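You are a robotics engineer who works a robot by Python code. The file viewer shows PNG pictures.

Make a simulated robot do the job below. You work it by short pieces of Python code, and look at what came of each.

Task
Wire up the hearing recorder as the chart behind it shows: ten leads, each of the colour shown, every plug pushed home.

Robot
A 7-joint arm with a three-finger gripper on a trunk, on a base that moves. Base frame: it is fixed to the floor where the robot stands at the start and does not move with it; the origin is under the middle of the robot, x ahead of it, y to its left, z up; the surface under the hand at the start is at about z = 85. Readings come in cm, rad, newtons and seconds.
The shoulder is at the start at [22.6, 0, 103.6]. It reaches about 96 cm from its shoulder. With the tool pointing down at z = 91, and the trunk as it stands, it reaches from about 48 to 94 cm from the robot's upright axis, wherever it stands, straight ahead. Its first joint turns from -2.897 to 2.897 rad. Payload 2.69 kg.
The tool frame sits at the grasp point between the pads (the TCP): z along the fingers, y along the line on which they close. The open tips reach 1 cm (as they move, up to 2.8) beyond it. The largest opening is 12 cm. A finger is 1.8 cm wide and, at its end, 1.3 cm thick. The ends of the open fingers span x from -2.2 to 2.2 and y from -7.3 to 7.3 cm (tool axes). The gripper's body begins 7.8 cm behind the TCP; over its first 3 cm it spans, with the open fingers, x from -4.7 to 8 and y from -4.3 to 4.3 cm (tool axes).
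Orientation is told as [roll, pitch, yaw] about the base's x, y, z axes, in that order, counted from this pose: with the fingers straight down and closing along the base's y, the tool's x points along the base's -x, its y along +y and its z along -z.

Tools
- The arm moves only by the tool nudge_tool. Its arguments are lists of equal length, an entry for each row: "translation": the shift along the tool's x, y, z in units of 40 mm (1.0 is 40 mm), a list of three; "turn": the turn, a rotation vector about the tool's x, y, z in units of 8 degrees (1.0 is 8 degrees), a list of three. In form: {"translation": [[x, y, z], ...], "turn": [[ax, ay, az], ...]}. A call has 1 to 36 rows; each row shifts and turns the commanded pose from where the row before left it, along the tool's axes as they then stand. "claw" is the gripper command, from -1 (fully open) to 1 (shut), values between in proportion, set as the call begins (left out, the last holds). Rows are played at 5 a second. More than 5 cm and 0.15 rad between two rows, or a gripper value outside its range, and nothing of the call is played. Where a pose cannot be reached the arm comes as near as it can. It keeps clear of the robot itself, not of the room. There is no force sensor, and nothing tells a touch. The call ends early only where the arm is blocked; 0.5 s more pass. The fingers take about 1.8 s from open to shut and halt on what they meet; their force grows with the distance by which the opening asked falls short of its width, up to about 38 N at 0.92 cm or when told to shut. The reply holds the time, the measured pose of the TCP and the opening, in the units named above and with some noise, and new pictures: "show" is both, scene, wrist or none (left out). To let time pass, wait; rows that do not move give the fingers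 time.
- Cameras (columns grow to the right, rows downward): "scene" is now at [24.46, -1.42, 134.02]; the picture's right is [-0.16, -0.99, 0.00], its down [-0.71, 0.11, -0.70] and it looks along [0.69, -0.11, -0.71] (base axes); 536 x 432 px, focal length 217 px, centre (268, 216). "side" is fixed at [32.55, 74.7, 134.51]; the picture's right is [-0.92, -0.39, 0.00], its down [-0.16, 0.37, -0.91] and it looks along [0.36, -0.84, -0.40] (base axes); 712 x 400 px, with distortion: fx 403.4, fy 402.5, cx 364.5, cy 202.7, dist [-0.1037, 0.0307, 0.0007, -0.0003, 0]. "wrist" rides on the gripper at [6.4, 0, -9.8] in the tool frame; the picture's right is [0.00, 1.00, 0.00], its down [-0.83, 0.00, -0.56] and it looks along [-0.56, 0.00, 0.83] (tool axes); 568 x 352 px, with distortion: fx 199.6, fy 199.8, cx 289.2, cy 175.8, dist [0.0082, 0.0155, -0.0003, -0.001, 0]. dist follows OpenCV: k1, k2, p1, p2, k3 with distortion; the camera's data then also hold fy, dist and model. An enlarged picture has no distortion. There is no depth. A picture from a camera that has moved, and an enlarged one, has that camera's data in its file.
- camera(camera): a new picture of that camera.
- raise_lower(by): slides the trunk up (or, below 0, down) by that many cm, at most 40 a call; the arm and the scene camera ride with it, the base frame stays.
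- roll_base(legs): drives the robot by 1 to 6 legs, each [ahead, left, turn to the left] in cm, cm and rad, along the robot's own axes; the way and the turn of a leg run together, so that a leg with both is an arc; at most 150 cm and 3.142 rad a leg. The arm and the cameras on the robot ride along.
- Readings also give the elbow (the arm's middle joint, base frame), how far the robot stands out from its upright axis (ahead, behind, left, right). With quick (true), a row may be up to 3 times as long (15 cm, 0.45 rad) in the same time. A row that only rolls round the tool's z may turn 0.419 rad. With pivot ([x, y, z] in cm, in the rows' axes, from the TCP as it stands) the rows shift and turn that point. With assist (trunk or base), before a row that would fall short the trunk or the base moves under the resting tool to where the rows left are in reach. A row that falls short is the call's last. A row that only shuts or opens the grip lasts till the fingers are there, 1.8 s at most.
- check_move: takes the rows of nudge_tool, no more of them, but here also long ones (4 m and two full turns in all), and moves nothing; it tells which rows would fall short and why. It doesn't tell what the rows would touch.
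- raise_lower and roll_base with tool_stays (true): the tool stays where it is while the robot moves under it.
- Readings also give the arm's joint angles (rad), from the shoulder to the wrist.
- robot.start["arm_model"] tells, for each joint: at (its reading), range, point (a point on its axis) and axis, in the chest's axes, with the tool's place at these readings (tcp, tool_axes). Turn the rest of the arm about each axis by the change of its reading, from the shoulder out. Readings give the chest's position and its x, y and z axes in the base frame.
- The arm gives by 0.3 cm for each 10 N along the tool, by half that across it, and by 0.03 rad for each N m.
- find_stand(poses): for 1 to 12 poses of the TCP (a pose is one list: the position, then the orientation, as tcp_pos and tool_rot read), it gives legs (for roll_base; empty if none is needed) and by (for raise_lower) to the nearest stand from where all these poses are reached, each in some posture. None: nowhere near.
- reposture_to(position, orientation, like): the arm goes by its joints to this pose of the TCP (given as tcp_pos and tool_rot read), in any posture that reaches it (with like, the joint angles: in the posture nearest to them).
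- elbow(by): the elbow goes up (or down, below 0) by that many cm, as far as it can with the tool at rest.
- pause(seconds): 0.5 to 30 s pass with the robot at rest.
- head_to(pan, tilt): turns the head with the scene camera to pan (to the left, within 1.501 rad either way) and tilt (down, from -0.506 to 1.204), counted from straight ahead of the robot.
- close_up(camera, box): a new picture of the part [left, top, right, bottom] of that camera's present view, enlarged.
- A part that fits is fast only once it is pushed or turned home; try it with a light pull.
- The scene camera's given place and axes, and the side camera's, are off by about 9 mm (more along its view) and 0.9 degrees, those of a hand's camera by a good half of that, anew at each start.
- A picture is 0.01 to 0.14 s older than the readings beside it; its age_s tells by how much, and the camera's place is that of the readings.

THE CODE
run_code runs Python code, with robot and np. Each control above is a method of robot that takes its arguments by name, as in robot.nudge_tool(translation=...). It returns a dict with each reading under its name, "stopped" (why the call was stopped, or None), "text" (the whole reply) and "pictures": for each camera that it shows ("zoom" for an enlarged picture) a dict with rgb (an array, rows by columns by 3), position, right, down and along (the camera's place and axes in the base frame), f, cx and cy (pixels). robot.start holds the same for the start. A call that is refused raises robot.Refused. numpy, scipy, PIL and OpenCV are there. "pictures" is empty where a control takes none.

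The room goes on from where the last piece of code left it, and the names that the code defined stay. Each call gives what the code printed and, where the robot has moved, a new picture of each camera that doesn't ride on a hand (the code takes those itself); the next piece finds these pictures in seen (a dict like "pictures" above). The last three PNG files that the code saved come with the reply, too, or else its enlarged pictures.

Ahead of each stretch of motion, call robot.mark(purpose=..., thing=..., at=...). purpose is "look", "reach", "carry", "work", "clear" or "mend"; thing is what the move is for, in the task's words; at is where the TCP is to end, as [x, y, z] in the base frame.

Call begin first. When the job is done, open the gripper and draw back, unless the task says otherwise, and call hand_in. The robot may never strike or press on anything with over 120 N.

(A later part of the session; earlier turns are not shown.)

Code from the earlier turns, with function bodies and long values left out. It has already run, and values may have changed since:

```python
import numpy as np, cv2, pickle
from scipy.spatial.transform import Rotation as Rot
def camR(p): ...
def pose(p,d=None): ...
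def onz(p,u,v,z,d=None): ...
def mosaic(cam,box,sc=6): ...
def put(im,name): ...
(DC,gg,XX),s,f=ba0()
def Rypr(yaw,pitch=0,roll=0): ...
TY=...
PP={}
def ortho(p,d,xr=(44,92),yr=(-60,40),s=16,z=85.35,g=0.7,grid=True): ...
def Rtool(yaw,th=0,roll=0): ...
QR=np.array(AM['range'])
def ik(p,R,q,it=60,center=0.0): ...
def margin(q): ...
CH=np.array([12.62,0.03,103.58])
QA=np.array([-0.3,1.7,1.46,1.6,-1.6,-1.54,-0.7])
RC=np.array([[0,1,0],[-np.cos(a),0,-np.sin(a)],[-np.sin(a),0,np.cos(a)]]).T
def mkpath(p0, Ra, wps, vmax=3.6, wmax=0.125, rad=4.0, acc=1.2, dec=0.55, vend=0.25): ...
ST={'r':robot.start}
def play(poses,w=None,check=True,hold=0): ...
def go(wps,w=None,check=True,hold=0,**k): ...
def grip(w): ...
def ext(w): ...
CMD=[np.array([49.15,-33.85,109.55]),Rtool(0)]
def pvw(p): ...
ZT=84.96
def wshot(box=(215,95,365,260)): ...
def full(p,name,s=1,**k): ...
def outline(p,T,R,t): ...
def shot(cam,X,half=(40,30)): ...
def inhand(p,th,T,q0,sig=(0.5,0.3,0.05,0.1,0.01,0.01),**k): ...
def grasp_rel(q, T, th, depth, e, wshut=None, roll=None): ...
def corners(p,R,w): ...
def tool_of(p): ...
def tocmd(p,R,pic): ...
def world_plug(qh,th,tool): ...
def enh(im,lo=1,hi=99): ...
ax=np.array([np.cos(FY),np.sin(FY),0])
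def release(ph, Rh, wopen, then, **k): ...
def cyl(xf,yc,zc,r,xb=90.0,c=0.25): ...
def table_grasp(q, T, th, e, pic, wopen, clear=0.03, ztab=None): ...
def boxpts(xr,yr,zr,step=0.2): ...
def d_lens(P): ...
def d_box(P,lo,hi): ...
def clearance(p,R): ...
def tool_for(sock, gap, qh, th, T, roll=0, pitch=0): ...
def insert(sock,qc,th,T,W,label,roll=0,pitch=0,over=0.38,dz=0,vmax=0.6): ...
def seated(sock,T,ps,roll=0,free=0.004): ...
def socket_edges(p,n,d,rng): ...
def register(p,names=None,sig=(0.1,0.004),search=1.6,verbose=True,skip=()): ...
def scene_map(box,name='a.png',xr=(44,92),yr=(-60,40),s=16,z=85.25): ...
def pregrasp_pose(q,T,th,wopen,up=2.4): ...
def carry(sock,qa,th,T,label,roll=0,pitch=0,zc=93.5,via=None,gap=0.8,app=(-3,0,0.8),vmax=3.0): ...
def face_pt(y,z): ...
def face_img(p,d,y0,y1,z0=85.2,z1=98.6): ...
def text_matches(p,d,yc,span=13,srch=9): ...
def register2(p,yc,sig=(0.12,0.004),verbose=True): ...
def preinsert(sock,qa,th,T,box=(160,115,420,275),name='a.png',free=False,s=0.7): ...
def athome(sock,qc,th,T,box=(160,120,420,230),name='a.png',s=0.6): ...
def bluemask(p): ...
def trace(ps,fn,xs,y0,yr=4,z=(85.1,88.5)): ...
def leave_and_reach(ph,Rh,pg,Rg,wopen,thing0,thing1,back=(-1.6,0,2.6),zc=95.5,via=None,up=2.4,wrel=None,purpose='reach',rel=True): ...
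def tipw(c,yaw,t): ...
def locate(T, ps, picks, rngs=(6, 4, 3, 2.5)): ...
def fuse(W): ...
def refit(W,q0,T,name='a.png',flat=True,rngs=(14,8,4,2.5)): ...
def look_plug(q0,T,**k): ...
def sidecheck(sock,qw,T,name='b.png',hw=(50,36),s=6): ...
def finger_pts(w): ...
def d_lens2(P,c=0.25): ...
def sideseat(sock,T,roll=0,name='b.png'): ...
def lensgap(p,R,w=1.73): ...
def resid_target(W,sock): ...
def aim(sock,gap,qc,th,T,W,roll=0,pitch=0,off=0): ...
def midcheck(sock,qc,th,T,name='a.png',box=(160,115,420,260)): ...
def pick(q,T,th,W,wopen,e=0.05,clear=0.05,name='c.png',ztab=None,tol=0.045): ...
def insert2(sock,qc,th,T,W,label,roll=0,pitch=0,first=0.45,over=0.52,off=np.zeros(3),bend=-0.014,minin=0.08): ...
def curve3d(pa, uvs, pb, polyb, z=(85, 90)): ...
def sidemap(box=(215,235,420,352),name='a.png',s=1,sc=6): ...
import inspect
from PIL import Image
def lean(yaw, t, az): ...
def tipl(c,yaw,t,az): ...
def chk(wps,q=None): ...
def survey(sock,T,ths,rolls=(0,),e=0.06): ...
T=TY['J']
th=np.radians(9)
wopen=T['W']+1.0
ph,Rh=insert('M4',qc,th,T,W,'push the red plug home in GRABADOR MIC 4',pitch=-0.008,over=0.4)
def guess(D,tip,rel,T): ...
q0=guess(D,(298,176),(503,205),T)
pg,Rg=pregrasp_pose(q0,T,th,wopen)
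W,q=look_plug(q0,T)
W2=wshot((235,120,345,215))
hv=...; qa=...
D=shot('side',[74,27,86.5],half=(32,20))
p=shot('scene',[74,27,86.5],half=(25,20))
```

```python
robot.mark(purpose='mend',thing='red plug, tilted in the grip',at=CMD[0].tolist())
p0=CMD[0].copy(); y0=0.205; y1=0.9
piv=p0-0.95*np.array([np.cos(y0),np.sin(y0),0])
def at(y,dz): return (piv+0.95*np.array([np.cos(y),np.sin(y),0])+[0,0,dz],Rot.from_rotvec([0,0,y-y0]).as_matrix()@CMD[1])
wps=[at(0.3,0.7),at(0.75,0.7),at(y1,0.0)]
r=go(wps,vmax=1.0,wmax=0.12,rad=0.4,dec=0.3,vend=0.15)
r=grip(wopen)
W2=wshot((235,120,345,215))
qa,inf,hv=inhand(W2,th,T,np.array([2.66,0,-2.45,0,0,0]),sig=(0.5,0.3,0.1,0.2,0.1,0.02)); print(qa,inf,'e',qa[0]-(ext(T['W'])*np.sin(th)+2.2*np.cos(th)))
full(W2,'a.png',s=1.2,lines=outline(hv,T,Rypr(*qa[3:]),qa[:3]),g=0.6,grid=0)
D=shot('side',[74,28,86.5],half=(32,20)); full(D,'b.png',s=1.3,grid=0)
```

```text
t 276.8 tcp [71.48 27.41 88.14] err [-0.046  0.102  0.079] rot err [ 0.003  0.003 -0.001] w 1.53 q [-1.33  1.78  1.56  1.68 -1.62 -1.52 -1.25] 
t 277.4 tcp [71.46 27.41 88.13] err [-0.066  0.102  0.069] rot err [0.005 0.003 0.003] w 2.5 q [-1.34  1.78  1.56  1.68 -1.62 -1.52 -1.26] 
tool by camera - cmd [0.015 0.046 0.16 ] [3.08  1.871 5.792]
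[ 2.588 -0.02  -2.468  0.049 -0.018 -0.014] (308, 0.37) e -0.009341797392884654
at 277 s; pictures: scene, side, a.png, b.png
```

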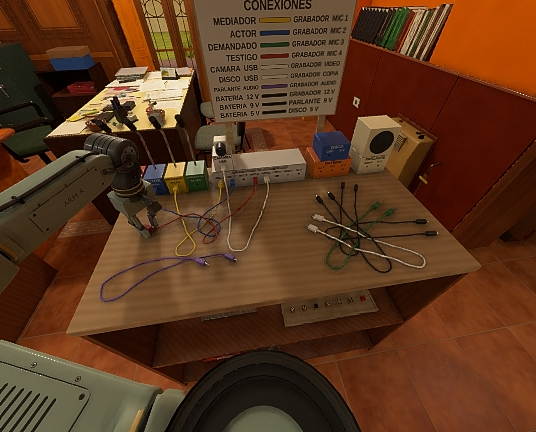

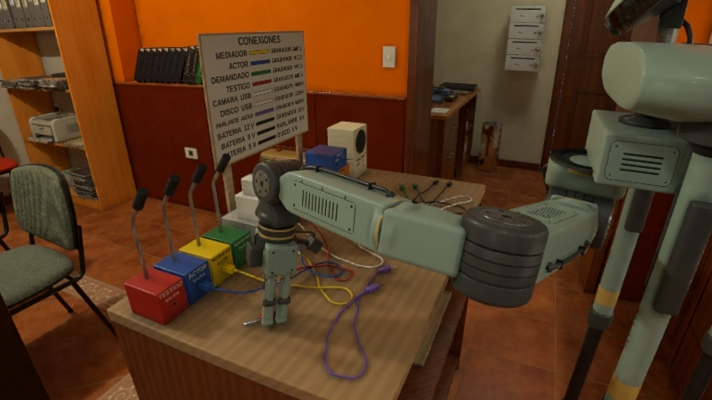

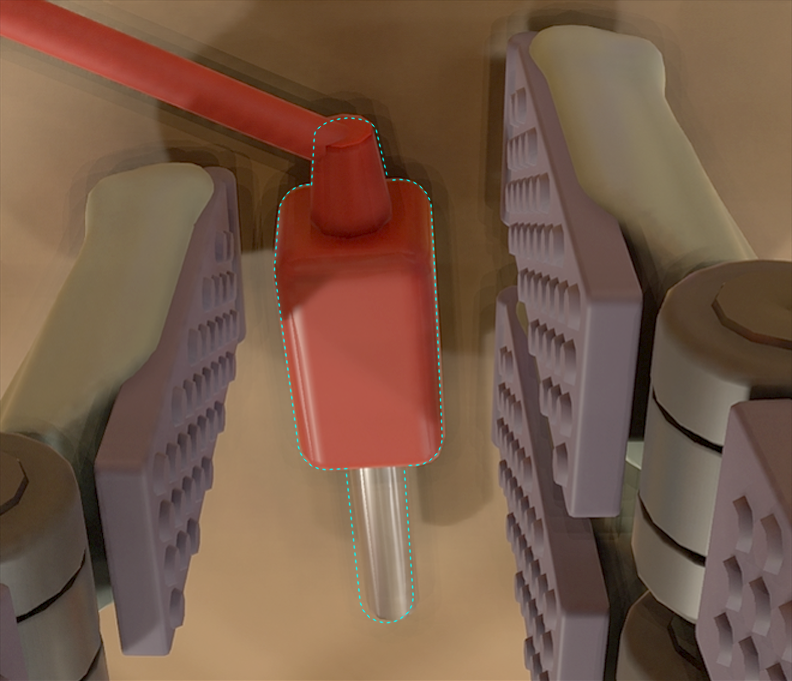

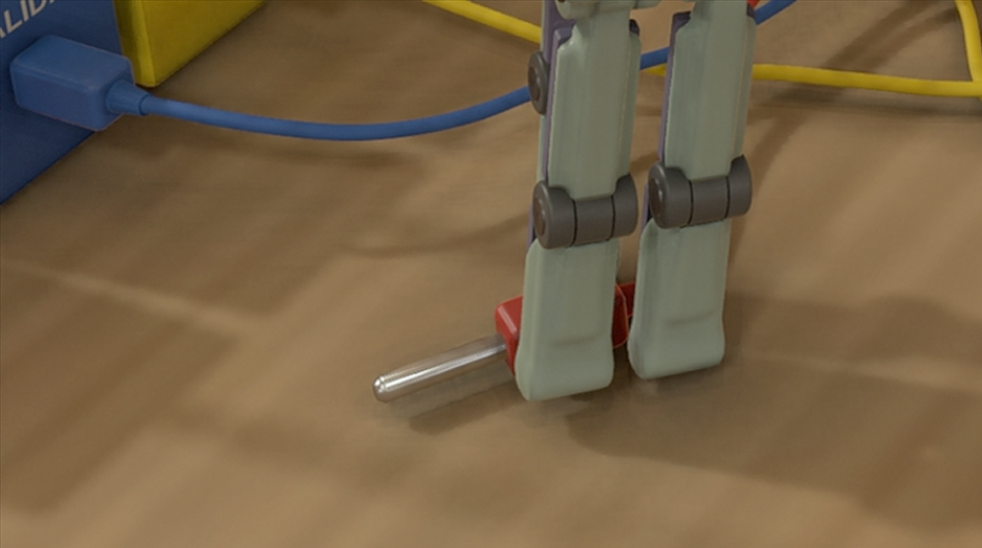

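```python
def Eof(qa,T,th): return float(qa[0]-(ext(T['W'])*np.sin(th)+2.2*np.cos(th)))
def regrip(qa,T,th,e=0.06,name='c.png',sig=(0.5,0.3,0.05,0.1,0.03,0.01)):
    f=CMD[1]@Rtool(0,th).T
    play([(CMD[0]+f@np.array([Eof(qa,T,th)-e,qa[1]-qa[3]*1.4+0.025,0]),CMD[1])])
    r=grip(0.2); q1=qa.copy(); q1[0]+=e-Eof(qa,T,th); q1[1]=0; q1[3]=0
    W2=wshot((235,120,345,215)); qa,inf,hv=inhand(W2,th,T,q1,sig=sig)
    print('in hand',qa,inf,'e',round(Eof(qa,T,th),3)); full(W2,name,s=0.9,lines=outline(hv,T,Rypr(*qa[3:]),qa[:3]),g=0.6,grid=0); return qa
qa[4]=0;qa[5]=0
qa=regrip(qa,T,th,e=0.07)
```

```text
t 277.9 tcp [71.59 27.37 88.36] err [0.063 0.164 0.299] rot err [0.005 0.003 0.003] w 2.5 q [-1.33  1.78  1.56  1.68 -1.62 -1.52 -1.26] 
t 278.9 tcp [71.58 27.36 88.36] err [0.053 0.154 0.299] rot err [0.005 0.003 0.003] w 1.5 q [-1.33  1.78  1.56  1.68 -1.62 -1.52 -1.26] 
tool by camera - cmd [ 0.348 -0.006  0.164] [5.045 1.559 5.667]
in hand [ 2.581 -0.021 -2.479 -0.006  0.003  0.   ] (356, 0.22) e -0.016
at 279 s; pictures: scene, side, c.png
```

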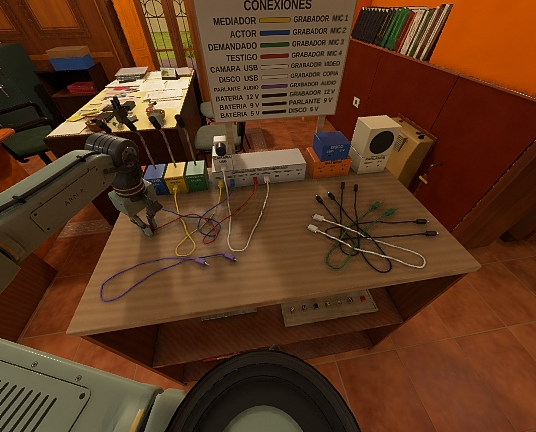

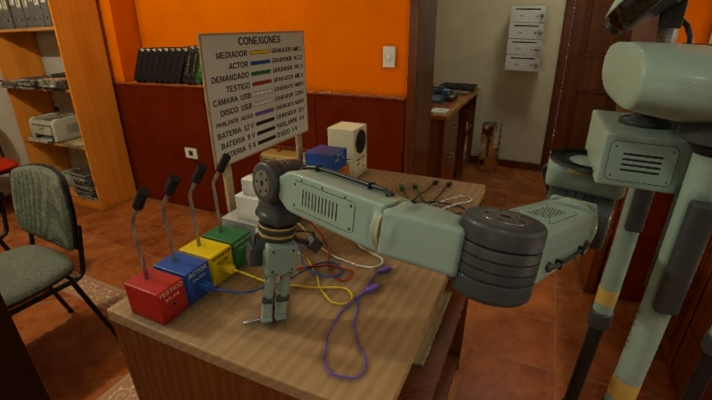

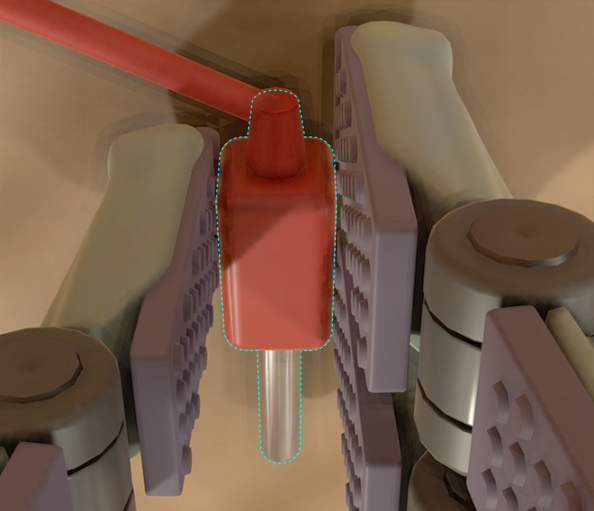

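```python
r=carry('TES',qa,th,T,'red plug to TESTIGO')
W,qc,qw=preinsert('TES',qa,th,T)
_=sidecheck('TES',qw,T)
```

```text
t 282.5 tcp [81.68 34.77 90.69] err [ 0.011 -0.016  0.102] rot err [-0.002  0.     0.001] w 1.5 q [-1.08  1.7   1.49  1.03 -1.65 -1.55  0.03] 
tool by camera - cmd [0.063 0.13  0.308] [-0.32  -1.411  3.213]
reg ['TES'] [1.22] labels 49 med 0.19 y 25.7 36.1 [-0.115 -0.301 -0.069] [0.751 0.885 0.855]
in hand [ 2.645 -0.023 -2.525 -0.005 -0.001 -0.   ] shift [ 0.064 -0.002 -0.046  0.001 -0.004 -0.   ] (354, 0.24) e 0.048
tool-cmd [-0.209  0.022  0.147] [ 0.905 -0.653  3.19 ]
tip-socket [-0.943  0.041  0.117] ypr [ 0.007 -0.005  0.   ]
at 283 s; pictures: scene, side, a.png, b.png
```

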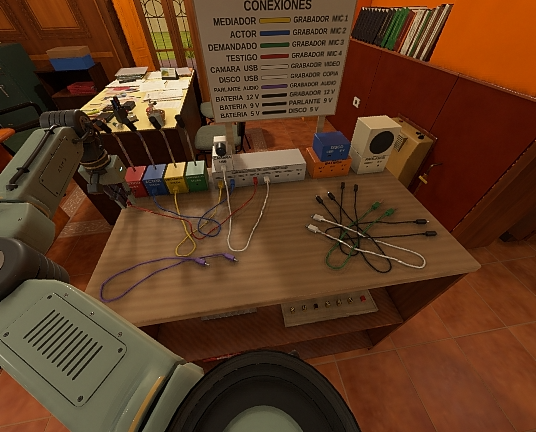

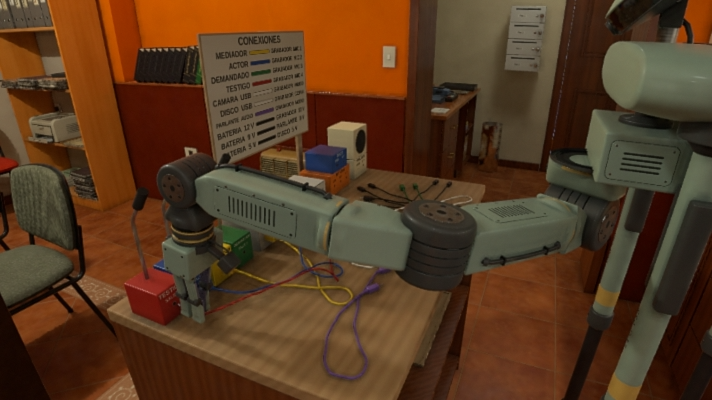

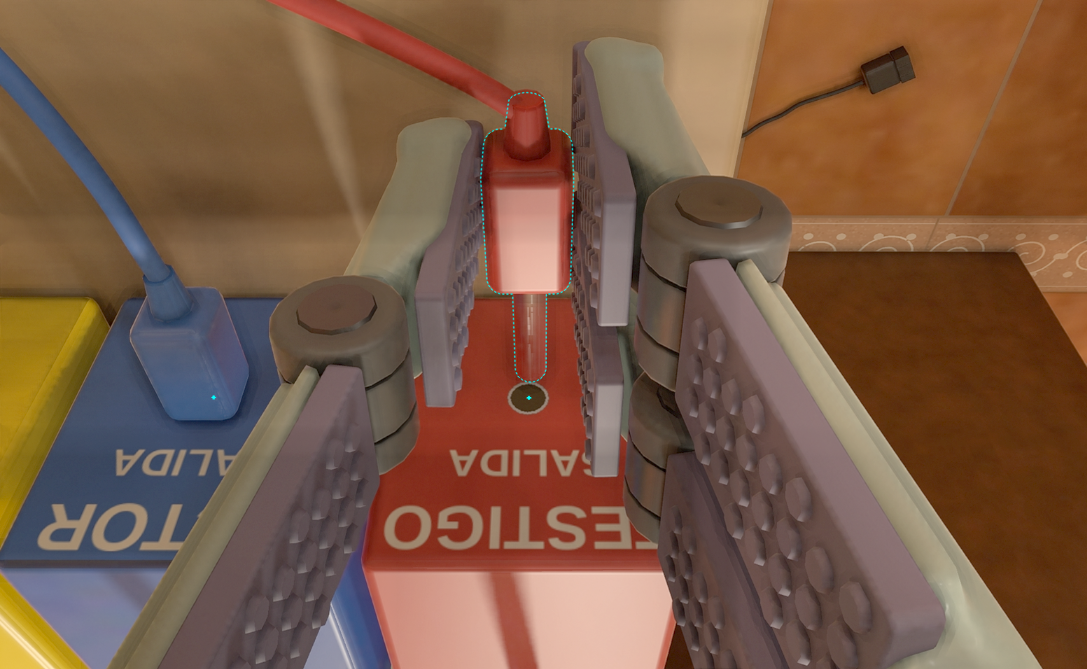

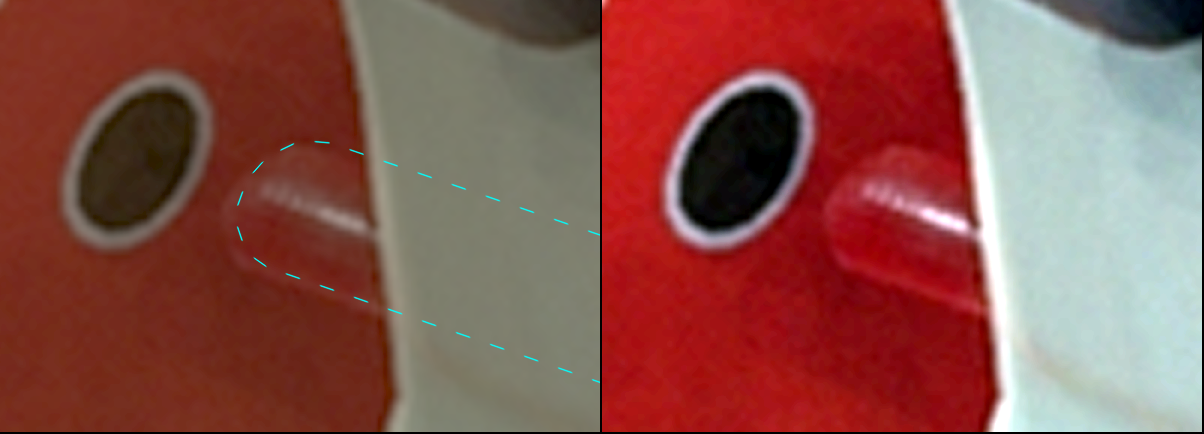

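```python
ph,Rh=insert('TES',qc,th,T,W,'push the red plug home in TESTIGO',pitch=-0.008,over=0.48,dz=0.02)
W,qd,qw=athome('TES',qc,th,T)
S=scene_map((60,150,490,345),name='c.png')
```

```text
t 284.8 tcp [85.58 34.85 90.69] err [-0.445  0.072  0.257] rot err [-0.004  0.011  0.002] w 1.5 q [-0.9   1.69  1.49  0.73 -1.62 -1.57  0.16] 
tool by camera - cmd [-0.389  0.13   0.275] [-3.959 10.733  3.117]
no sockets []
reg [] [] labels 32 med 0.2 y 26.9 34.9 [-0.111 -0.22  -0.148] [-0.598 -0.123  0.228]
shift in hand [-0.004 -0.    -0.002  0.001 -0.001 -0.   ] (253, 0.54)
tool-cmd [-0.645  0.016  0.241] [-3.892 10.134  2.868]
face-socket [ 0.014 -0.018  0.02 ] [ 0.004  0.002 -0.005] {}
TES gap -0.029 [ 0.029 -0.018  0.002  0.001  0.    -0.001] (252, 0.49)
at 285 s; pictures: scene, side, a.png, c.png
```

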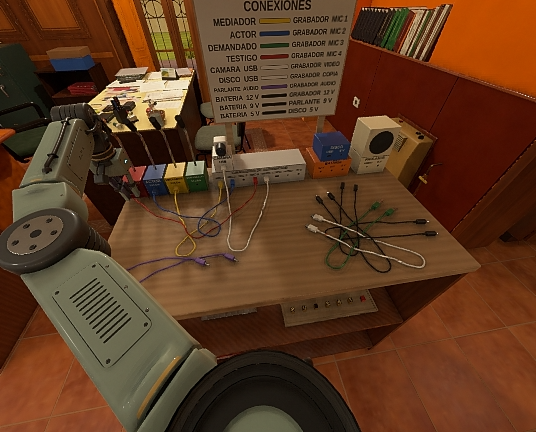

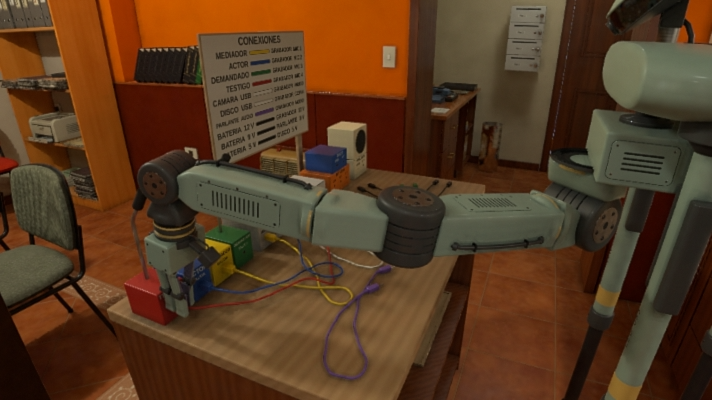

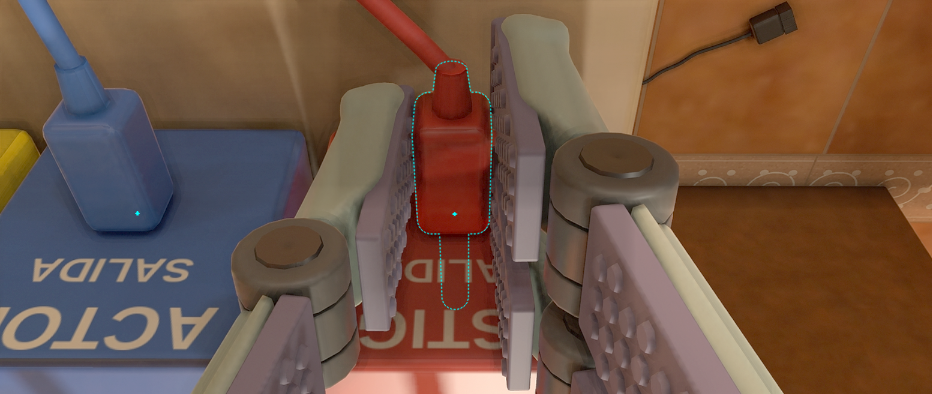

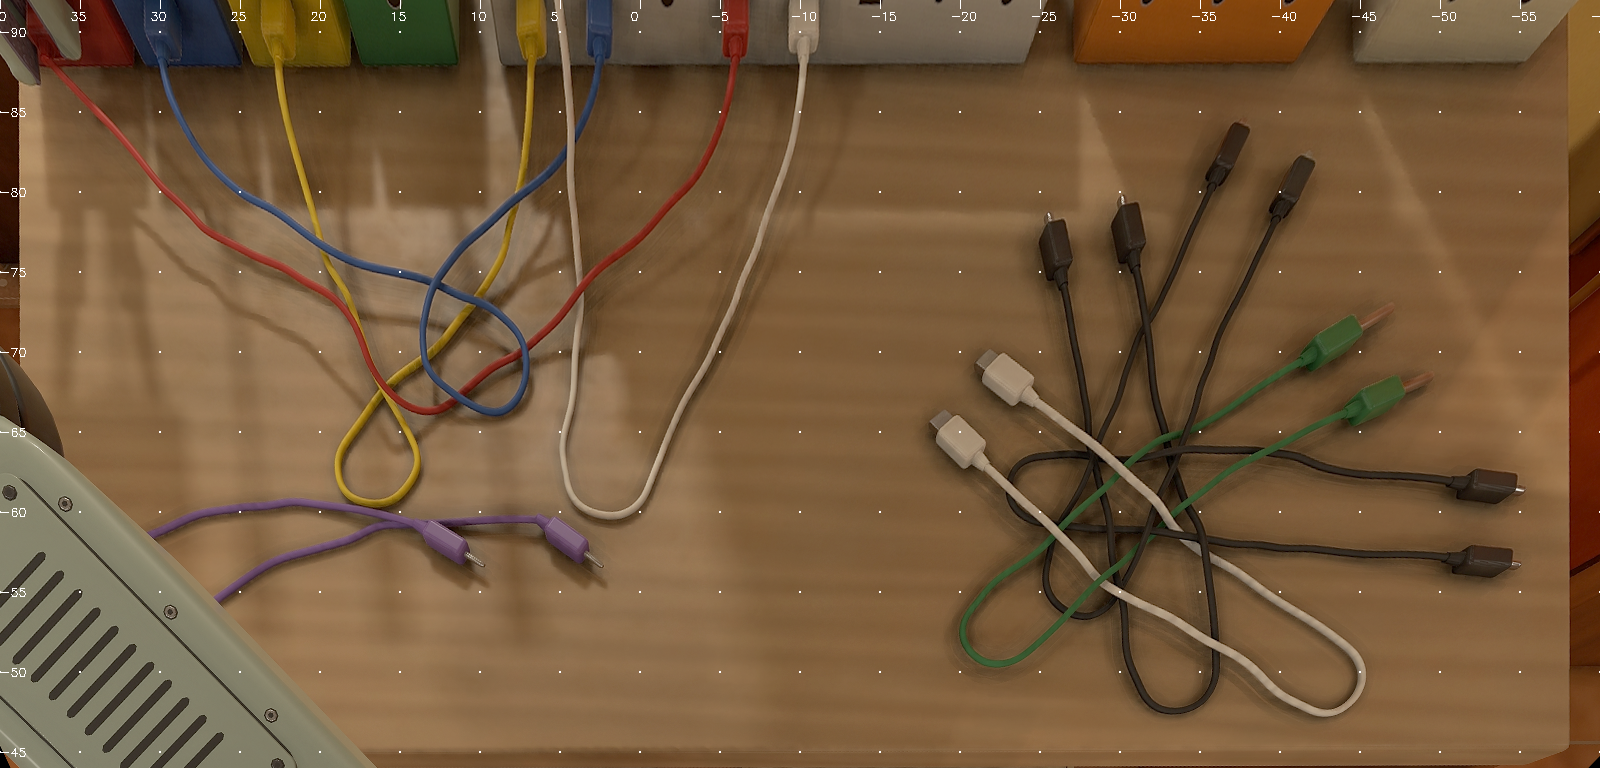

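```python
put(ortho(S,S['d'],xr=(45,76),yr=(-50,-16),s=42,z=85.4),'a.png')
p=robot.close_up(camera='scene',box=[315,212,405,284])['pictures']['zoom']
im=Image.fromarray((255*(p['rgb']/255.)**0.6).astype(np.uint8)).resize((1400,1120),Image.LANCZOS); im.save('b.png')
```

```text
at 285 s; pictures: a.png, b.png
```

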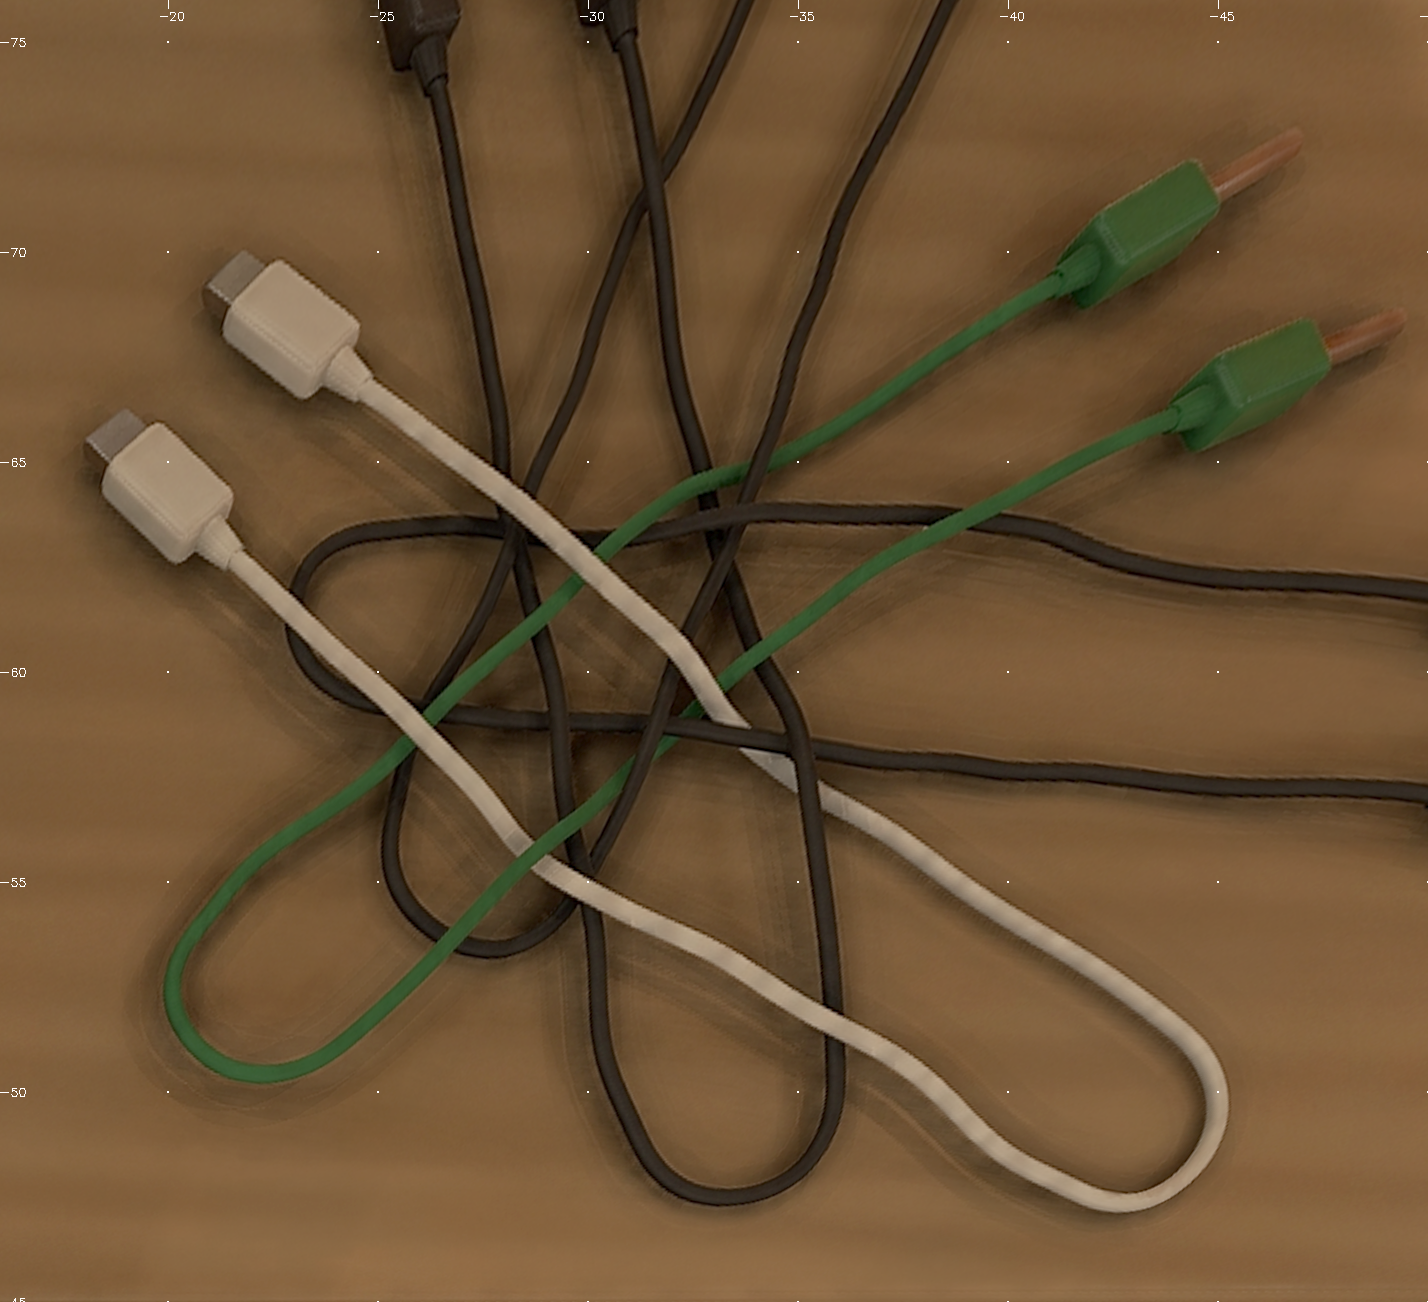

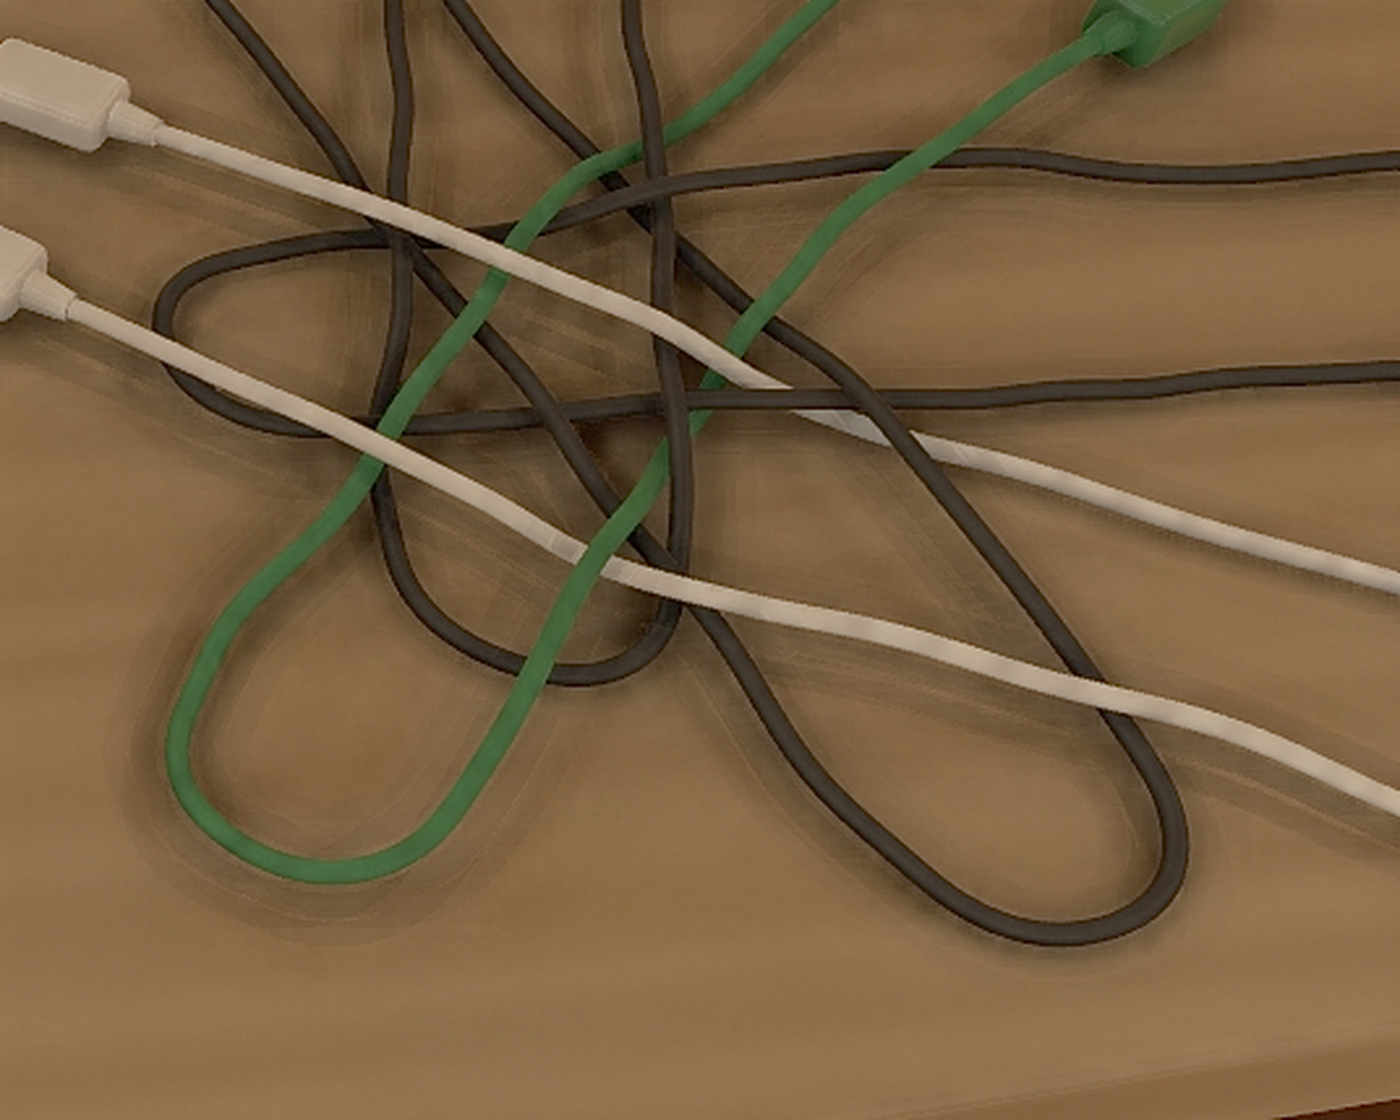

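```python
import types
names=[k for k,v in globals().items() if isinstance(v,types.FunctionType)]
have=[];no=[]
for n in names:
    try: inspect.getsource(globals()[n]); have.append(n)
    except Exception: no.append(n)
print('have',have); print('no',no)
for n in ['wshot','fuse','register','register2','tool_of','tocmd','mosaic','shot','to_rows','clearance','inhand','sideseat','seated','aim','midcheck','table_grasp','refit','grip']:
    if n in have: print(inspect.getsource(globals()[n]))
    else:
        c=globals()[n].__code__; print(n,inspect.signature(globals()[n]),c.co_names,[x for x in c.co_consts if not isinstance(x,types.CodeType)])
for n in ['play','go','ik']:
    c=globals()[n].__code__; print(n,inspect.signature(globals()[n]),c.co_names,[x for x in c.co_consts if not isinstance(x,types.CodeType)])
```

```text
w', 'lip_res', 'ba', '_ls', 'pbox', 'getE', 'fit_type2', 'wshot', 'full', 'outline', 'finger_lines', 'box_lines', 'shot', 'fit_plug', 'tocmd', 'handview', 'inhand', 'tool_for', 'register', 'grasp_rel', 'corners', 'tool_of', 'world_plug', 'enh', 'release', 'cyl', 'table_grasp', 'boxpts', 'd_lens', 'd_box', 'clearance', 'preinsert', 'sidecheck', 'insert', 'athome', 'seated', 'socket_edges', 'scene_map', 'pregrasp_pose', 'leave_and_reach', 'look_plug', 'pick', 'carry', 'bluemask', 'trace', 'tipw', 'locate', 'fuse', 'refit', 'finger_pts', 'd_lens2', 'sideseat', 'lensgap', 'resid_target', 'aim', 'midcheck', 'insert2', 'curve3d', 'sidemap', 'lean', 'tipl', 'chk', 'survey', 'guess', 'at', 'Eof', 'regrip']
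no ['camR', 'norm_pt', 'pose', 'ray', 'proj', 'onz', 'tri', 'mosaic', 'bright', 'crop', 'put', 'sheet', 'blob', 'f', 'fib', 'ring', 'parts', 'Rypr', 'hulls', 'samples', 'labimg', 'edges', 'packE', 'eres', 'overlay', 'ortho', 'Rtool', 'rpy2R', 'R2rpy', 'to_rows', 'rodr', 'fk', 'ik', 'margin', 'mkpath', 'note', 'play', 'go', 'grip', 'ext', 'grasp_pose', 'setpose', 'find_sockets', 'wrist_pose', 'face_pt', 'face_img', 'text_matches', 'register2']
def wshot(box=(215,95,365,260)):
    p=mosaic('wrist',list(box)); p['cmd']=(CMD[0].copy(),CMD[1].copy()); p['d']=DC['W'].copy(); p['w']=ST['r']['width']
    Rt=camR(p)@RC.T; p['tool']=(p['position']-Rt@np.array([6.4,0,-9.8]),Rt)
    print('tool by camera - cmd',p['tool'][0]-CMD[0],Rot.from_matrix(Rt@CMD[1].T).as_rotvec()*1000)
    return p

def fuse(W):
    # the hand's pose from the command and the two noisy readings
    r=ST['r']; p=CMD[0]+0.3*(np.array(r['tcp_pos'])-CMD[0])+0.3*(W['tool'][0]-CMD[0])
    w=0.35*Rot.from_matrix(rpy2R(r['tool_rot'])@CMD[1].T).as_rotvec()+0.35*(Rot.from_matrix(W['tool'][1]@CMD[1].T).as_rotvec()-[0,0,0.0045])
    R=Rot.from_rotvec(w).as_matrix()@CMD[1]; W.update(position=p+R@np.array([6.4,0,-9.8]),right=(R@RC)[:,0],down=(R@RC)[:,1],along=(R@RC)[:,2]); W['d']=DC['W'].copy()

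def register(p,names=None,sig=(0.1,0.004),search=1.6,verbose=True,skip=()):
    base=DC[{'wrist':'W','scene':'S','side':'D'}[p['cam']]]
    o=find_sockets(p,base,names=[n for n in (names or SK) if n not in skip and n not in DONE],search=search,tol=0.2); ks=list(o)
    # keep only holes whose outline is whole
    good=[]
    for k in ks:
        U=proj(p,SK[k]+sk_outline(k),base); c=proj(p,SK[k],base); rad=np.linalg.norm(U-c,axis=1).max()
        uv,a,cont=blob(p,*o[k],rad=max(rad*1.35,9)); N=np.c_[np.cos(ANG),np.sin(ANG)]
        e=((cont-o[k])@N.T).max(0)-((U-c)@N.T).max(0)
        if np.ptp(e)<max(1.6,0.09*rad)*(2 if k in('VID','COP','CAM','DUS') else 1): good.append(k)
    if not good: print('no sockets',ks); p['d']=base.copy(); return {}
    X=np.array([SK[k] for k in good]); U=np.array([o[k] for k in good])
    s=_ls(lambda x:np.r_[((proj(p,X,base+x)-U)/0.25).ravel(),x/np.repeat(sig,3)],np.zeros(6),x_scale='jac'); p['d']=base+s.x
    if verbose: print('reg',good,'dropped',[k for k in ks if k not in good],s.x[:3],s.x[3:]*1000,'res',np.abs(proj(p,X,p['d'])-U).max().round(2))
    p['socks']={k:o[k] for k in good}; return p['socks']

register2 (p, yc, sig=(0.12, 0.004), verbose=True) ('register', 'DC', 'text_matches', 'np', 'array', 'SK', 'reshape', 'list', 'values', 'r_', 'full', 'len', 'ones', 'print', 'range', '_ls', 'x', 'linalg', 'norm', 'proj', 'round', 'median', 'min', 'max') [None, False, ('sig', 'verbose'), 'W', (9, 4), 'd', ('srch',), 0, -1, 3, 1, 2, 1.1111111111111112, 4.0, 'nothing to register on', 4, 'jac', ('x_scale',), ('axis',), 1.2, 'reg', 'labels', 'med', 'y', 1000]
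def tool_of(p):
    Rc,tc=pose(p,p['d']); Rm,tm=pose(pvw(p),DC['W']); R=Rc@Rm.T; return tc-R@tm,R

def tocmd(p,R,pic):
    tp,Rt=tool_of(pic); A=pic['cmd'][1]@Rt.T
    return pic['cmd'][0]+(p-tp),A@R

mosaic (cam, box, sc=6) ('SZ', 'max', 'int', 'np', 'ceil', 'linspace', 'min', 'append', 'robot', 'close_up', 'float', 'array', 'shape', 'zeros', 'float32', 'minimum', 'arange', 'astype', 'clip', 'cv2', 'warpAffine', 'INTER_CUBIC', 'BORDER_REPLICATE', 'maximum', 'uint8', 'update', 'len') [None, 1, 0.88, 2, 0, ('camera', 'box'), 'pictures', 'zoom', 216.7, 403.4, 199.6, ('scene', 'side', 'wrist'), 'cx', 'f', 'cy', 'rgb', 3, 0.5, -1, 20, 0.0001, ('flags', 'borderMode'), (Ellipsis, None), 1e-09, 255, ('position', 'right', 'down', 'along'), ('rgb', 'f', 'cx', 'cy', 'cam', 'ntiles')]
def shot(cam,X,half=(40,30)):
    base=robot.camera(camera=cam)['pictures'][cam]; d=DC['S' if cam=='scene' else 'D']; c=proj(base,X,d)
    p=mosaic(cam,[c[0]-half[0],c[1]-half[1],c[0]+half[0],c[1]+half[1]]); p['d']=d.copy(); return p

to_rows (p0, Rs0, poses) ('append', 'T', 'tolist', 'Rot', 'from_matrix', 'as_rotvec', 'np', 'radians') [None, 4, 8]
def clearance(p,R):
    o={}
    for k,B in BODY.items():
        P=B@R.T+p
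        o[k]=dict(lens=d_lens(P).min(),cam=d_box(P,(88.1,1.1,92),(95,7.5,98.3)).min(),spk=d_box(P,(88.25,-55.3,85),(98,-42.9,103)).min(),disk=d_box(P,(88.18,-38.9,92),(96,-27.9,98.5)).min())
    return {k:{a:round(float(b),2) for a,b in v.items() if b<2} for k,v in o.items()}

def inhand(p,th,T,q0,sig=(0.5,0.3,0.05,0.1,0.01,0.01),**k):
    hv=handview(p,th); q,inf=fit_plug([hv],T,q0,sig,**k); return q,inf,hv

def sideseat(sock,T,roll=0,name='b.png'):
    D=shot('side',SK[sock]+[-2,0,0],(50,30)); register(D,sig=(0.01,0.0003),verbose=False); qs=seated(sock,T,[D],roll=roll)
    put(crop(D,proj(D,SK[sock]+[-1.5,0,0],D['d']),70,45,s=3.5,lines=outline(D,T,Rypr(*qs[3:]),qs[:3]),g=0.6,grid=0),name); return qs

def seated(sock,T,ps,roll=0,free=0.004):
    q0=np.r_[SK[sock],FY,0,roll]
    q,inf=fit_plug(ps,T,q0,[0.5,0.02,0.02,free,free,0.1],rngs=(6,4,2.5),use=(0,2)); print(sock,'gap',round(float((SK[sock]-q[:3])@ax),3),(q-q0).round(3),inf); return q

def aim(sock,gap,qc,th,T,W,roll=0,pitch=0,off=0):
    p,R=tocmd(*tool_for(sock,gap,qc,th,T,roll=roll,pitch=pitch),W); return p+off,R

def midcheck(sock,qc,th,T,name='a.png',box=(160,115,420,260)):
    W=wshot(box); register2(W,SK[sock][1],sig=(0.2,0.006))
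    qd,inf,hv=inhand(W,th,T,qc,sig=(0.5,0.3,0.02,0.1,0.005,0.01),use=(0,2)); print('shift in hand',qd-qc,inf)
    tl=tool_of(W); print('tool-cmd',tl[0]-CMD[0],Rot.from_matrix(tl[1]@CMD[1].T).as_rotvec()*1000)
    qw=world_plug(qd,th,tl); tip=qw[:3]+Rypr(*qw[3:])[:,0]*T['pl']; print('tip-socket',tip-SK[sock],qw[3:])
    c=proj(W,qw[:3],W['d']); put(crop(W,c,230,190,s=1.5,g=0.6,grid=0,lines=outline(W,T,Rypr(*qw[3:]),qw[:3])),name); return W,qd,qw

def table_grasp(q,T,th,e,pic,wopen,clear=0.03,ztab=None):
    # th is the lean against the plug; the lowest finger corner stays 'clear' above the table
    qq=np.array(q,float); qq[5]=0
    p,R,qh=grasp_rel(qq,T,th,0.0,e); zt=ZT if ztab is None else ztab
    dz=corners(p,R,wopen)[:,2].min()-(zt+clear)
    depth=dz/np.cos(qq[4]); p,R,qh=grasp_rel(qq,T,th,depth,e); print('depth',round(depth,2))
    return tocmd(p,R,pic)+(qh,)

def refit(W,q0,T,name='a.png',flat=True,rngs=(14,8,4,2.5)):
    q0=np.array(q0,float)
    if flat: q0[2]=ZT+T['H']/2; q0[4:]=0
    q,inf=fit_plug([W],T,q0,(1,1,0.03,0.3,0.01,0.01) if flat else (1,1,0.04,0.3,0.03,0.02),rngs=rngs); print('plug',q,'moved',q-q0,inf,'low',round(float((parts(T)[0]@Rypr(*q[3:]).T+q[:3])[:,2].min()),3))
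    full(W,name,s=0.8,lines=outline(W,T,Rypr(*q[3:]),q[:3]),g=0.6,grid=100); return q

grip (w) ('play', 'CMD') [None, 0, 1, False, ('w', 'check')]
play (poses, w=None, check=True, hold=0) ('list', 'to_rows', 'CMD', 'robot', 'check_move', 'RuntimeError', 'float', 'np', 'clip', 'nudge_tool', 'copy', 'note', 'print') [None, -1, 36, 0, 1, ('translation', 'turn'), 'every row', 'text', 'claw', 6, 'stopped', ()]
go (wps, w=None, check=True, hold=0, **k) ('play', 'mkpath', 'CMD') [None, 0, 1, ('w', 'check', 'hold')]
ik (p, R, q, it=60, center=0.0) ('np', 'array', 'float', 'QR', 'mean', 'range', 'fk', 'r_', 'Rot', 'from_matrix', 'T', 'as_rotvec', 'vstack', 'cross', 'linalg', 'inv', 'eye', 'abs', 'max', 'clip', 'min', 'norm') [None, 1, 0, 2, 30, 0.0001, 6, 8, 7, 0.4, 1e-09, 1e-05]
at 285 s; pictures: none, as the robot has not moved
```

```python
def sockpose(sock,T,thd,roll=0,e=0.06,extra=0.5):
    th=np.radians(thd); q=np.array([70,0,ZT+T['H']/2,0,0,0]); p,R=pregrasp_pose(q,T,th,T['W']+1)
    g=grasp_rel(q,T,th,0.0,e); qh=np.array(g[2]); qh[2]+=(g[0]-p)[2]
    return tool_for(sock,-T['pl']-extra,qh,th,T,roll=np.radians(roll))
tests={'P9':sockpose('P9',TY['K'],14),'PAU':sockpose('PAU',TY['P'],14),'B5':sockpose('B5',TY['K'],8),'D5':sockpose('D5',TY['K'],6),'DUS':sockpose('DUS',TY['W'],6),'DEM':sockpose('DEM',TY['J'],9),'M3':sockpose('M3',TY['J'],12,9),
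 'Gbend':(np.array([53,-20.5,87.6]),Rtool(-0.6,0)),'Glift':tipl([60,-28,122],-0.6,40,-0.3),'K6':pregrasp_pose(PP['K6'],TY['K'],np.radians(8),2.2),'K5':pregrasp_pose(PP['K5'],TY['K'],np.radians(8),2.2),'W4':pregrasp_pose(PP['W4'],TY['W'],np.radians(6),2.7),
 'P1':pregrasp_pose([57,3.3,85.5,-2.3,0,0],TY['P'],np.radians(8),2.2)}
for b in ((0,0),(4,-9),(2,-12),(0,-14),(0,-18),(2,-16),(3,-12)):
    out=[]
    for k,(p,R) in tests.items():
        q,e,J=ik(p-CH-[*b,0],R,QA,center=0.3,it=120); out.append(f"{k}:{margin(q).min():.2f}/{q[3]:.2f}" if e<1e-3 else f"{k}:X")
    print(b,' '.join(out))
print(QR)
```

```text
(0, 0) P9:X PAU:X B5:0.31/0.34 D5:X DUS:0.29/0.59 DEM:0.45/1.27 M3:0.40/1.41 Gbend:0.32/2.25 Glift:0.04/1.83 K6:0.48/1.40 K5:0.48/1.25 W4:0.39/1.95 P1:0.39/2.17
(4, -9) P9:0.42/0.74 PAU:0.43/0.97 B5:0.41/1.15 D5:0.32/1.07 DUS:0.32/1.18 DEM:0.45/1.32 M3:0.40/1.60 Gbend:0.08/2.49 Glift:0.04/2.02 K6:0.47/1.81 K5:0.48/1.69 W4:0.37/2.19 P1:0.36/2.20
(2, -12) P9:0.43/0.76 PAU:0.44/0.97 B5:0.41/1.12 D5:0.32/1.04 DUS:0.33/1.13 DEM:0.46/1.16 M3:0.41/1.50 Gbend:0.10/2.46 Glift:0.08/2.02 K6:0.47/1.85 K5:0.48/1.72 W4:0.39/2.15 P1:0.41/2.10
(0, -14) P9:0.44/0.71 PAU:0.44/0.92 B5:0.41/1.05 D5:0.32/0.96 DUS:0.32/1.05 DEM:0.45/0.98 M3:0.43/1.40 Gbend:0.14/2.42 Glift:0.10/2.00 K6:0.47/1.85 K5:0.48/1.71 W4:0.40/2.10 P1:0.40/2.01
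(0, -18) P9:0.44/0.91 PAU:0.45/1.06 B5:0.42/1.14 D5:0.33/1.04 DUS:0.33/1.11 DEM:0.44/0.84 M3:0.44/1.36 Gbend:0.13/2.44 Glift:0.13/2.03 K6:0.47/1.95 K5:0.48/1.81 W4:0.40/2.12 P1:0.39/1.93
(2, -16) P9:0.44/0.95 PAU:0.44/1.11 B5:0.42/1.21 D5:0.33/1.12 DUS:0.33/1.20 DEM:0.45/1.05 M3:0.42/1.47 Gbend:0.08/2.49 Glift:0.11/2.05 K6:0.47/1.95 K5:0.48/1.82 W4:0.39/2.18 P1:0.40/2.03
(3, -12) P9:0.43/0.84 PAU:0.44/1.03 B5:0.41/1.17 D5:0.32/1.09 DUS:0.33/1.19 DEM:0.46/1.21 M3:0.41/1.54 Gbend:0.07/2.49 Glift:0.07/2.04 K6:0.47/1.87 K5:0.48/1.75 W4:0.38/2.19 P1:0.41/2.13
[[-2.862  2.862]
 [-1.152  2.164]
 [-2.566  2.566]
 [ 0.035  2.566]
 [-2.862  2.862]
 [-2.007  2.007]
 [-3.002  3.002]]
at 285 s; pictures: none, as the robot has not moved
```

```python
pc=ph+[-2.0,0,2.8]; pe=np.array([77.5,30,98.5]); Re=Rtool(0.1,np.radians(8))
robot.mark(purpose='clear',thing='red plug in TESTIGO',at=pe.tolist())
p0=ph-ax*0.04
play([(p0,Rh)]*3+mkpath(p0,Rh,[(pc,Rh),(pe,Re)],vmax=3.0,rad=3,acc=0.7,dec=0.6),w=wopen)
sideseat('TES',T)
S0=mosaic('scene',[200,130,400,200]); S0['d']=DC['S'].copy(); register(S0,sig=(0.15,0.002))
print(ST['r']['text'])
robot.mark(purpose='reach',thing='black lead and the right-hand sockets',at=[77.5,15,98.5])
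rb=robot.roll_base(legs=[[0,-15,0]]); print(rb['text'])
```

```text
t 287.4 tcp [77.62 29.92 98.53] err [ 0.12 -0.08  0.03] rot err [0.001 0.001 0.002] w 2.55 q [-1.18  1.83  1.42  1.27 -1.74 -1.65 -0.23] 
no sockets []
TES gap -0.047 [ 0.047  0.003 -0.001 -0.     0.    -0.003] (99, 0.59)
reg ['M3', 'COP', 'GAU', 'G12', 'B12', 'B9', 'B5', 'PAU', 'P9', 'DUS'] dropped [] [-0.049  0.008  0.019] [-0.092  0.384 -0.073] res 0.1
time_s: 287.4
tcp_pos: [77.62, 29.92, 98.53]
tool_rot: [0.001, -0.139, 0.102]
width: 2.55
joint angles: [-1.178, 1.827, 1.417, 1.267, -1.74, -1.653, -0.227]
elbow: [39.14, 30.81, 113.47]
joints allow a turn about the tool's z of: [3.142, -2.793]
trunk travel left (down, up): [-61.3, 0.0]
robot x, y, heading: [-0.23, 0.07, -0.001]
stands out: [81.0, 30.6, 37.8, 30.6]
chest position: [12.54, 0.07, 103.7]
chest axes: [[1.0, 0.0, 0.0001], [0.0, 1.0, 0.0], [-0.0001, 0.0, 1.0]]
head pan, tilt: [-0.159, 0.796]
time_s: 289.3
tcp_pos: [77.6, 15.15, 98.52]
tool_rot: [0.0, -0.138, 0.1]
width: 2.55
joint angles: [-1.176, 1.827, 1.417, 1.264, -1.742, -1.653, -0.223]
elbow: [39.3, 16.01, 113.15]
trunk travel left (down, up): [-61.4, -0.1]
robot x, y, heading: [0.29, -14.6, -0.004]
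stands out: [81.1, 30.6, 37.9, 30.6]
chest position: [12.6, -14.74, 103.74]
chest axes: [[1.0, -0.0017, 0.0], [0.0017, 1.0, -0.0003], [0.0, 0.0003, 1.0]]
head pan, tilt: [-0.159, 0.796]
at 289 s; pictures: scene, side, b.png
```

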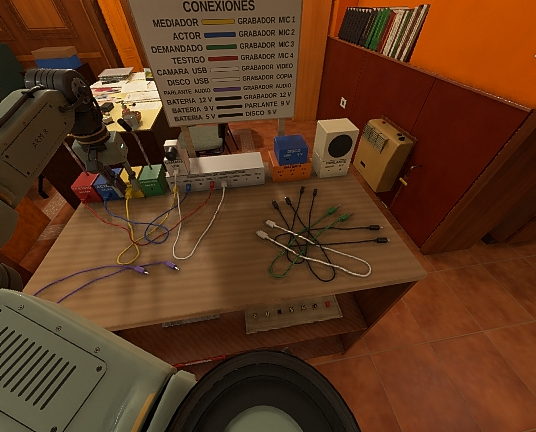

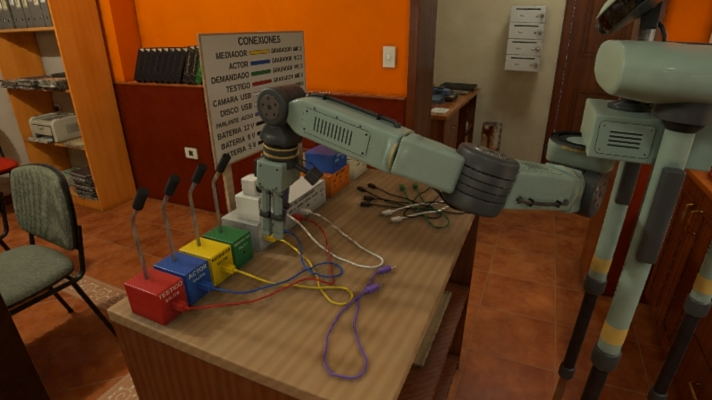

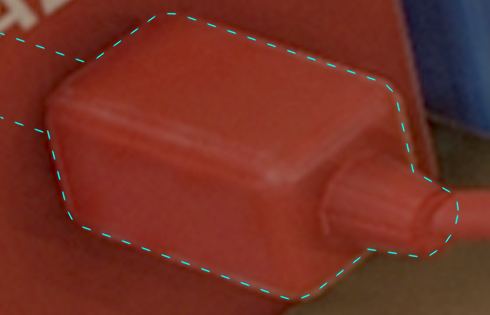

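```python
S1=mosaic('scene',[130,135,365,205]); S1['d']=DC['S'].copy(); register(S1,sig=(0.3,0.004))
Ra,ta=pose(S0,S0['d']); Rb,tb=pose(S1,S1['d'])
print(ta,tb,tb-ta,Rot.from_matrix(Rb@Ra.T).as_rotvec()*1000)
print(S0['position'],S1['position'],S1['position']-S0['position'],Rot.from_matrix(camR(S1)@camR(S0).T).as_rotvec()*1000)
print(Ra, camR(S0))
W=mosaic('wrist',[200,150,400,260]); Rt=camR(W)@RC.T; print(W['position']-Rt@np.array([6.4,0,-9.8]), Rot.from_matrix(Rt@CMD[1].T).as_rotvec()*1000)
```

```text
reg ['M3', 'COP', 'GAU', 'G12', 'B12', 'B9', 'B5', 'PAU', 'P9', 'DUS'] dropped [] [-0.007 -0.034  0.041] [-0.038  0.413  0.161] res 0.06
[ 24.678  -1.011 133.651] [ 24.717 -15.81  133.654] [  0.039 -14.799   0.003] [-0.155  0.09  -1.91 ]
[ 24.45  -1.42 134.12] [ 24.45 -16.17 134.11] [  0.   -14.75  -0.01] [-0.288  0.166 -1.722]
[[-0.154 -0.705  0.693]
 [-0.988  0.119 -0.099]
 [-0.012 -0.7   -0.714]] [[-0.158 -0.706  0.691]
 [-0.987  0.113 -0.111]
 [-0.    -0.699 -0.715]]
[77.543 15.167 98.518] [ 0.354 -1.499  4.582]
at 289 s; pictures: 1060_zoom.png, 1061_zoom.png, 1062_zoom.png
```

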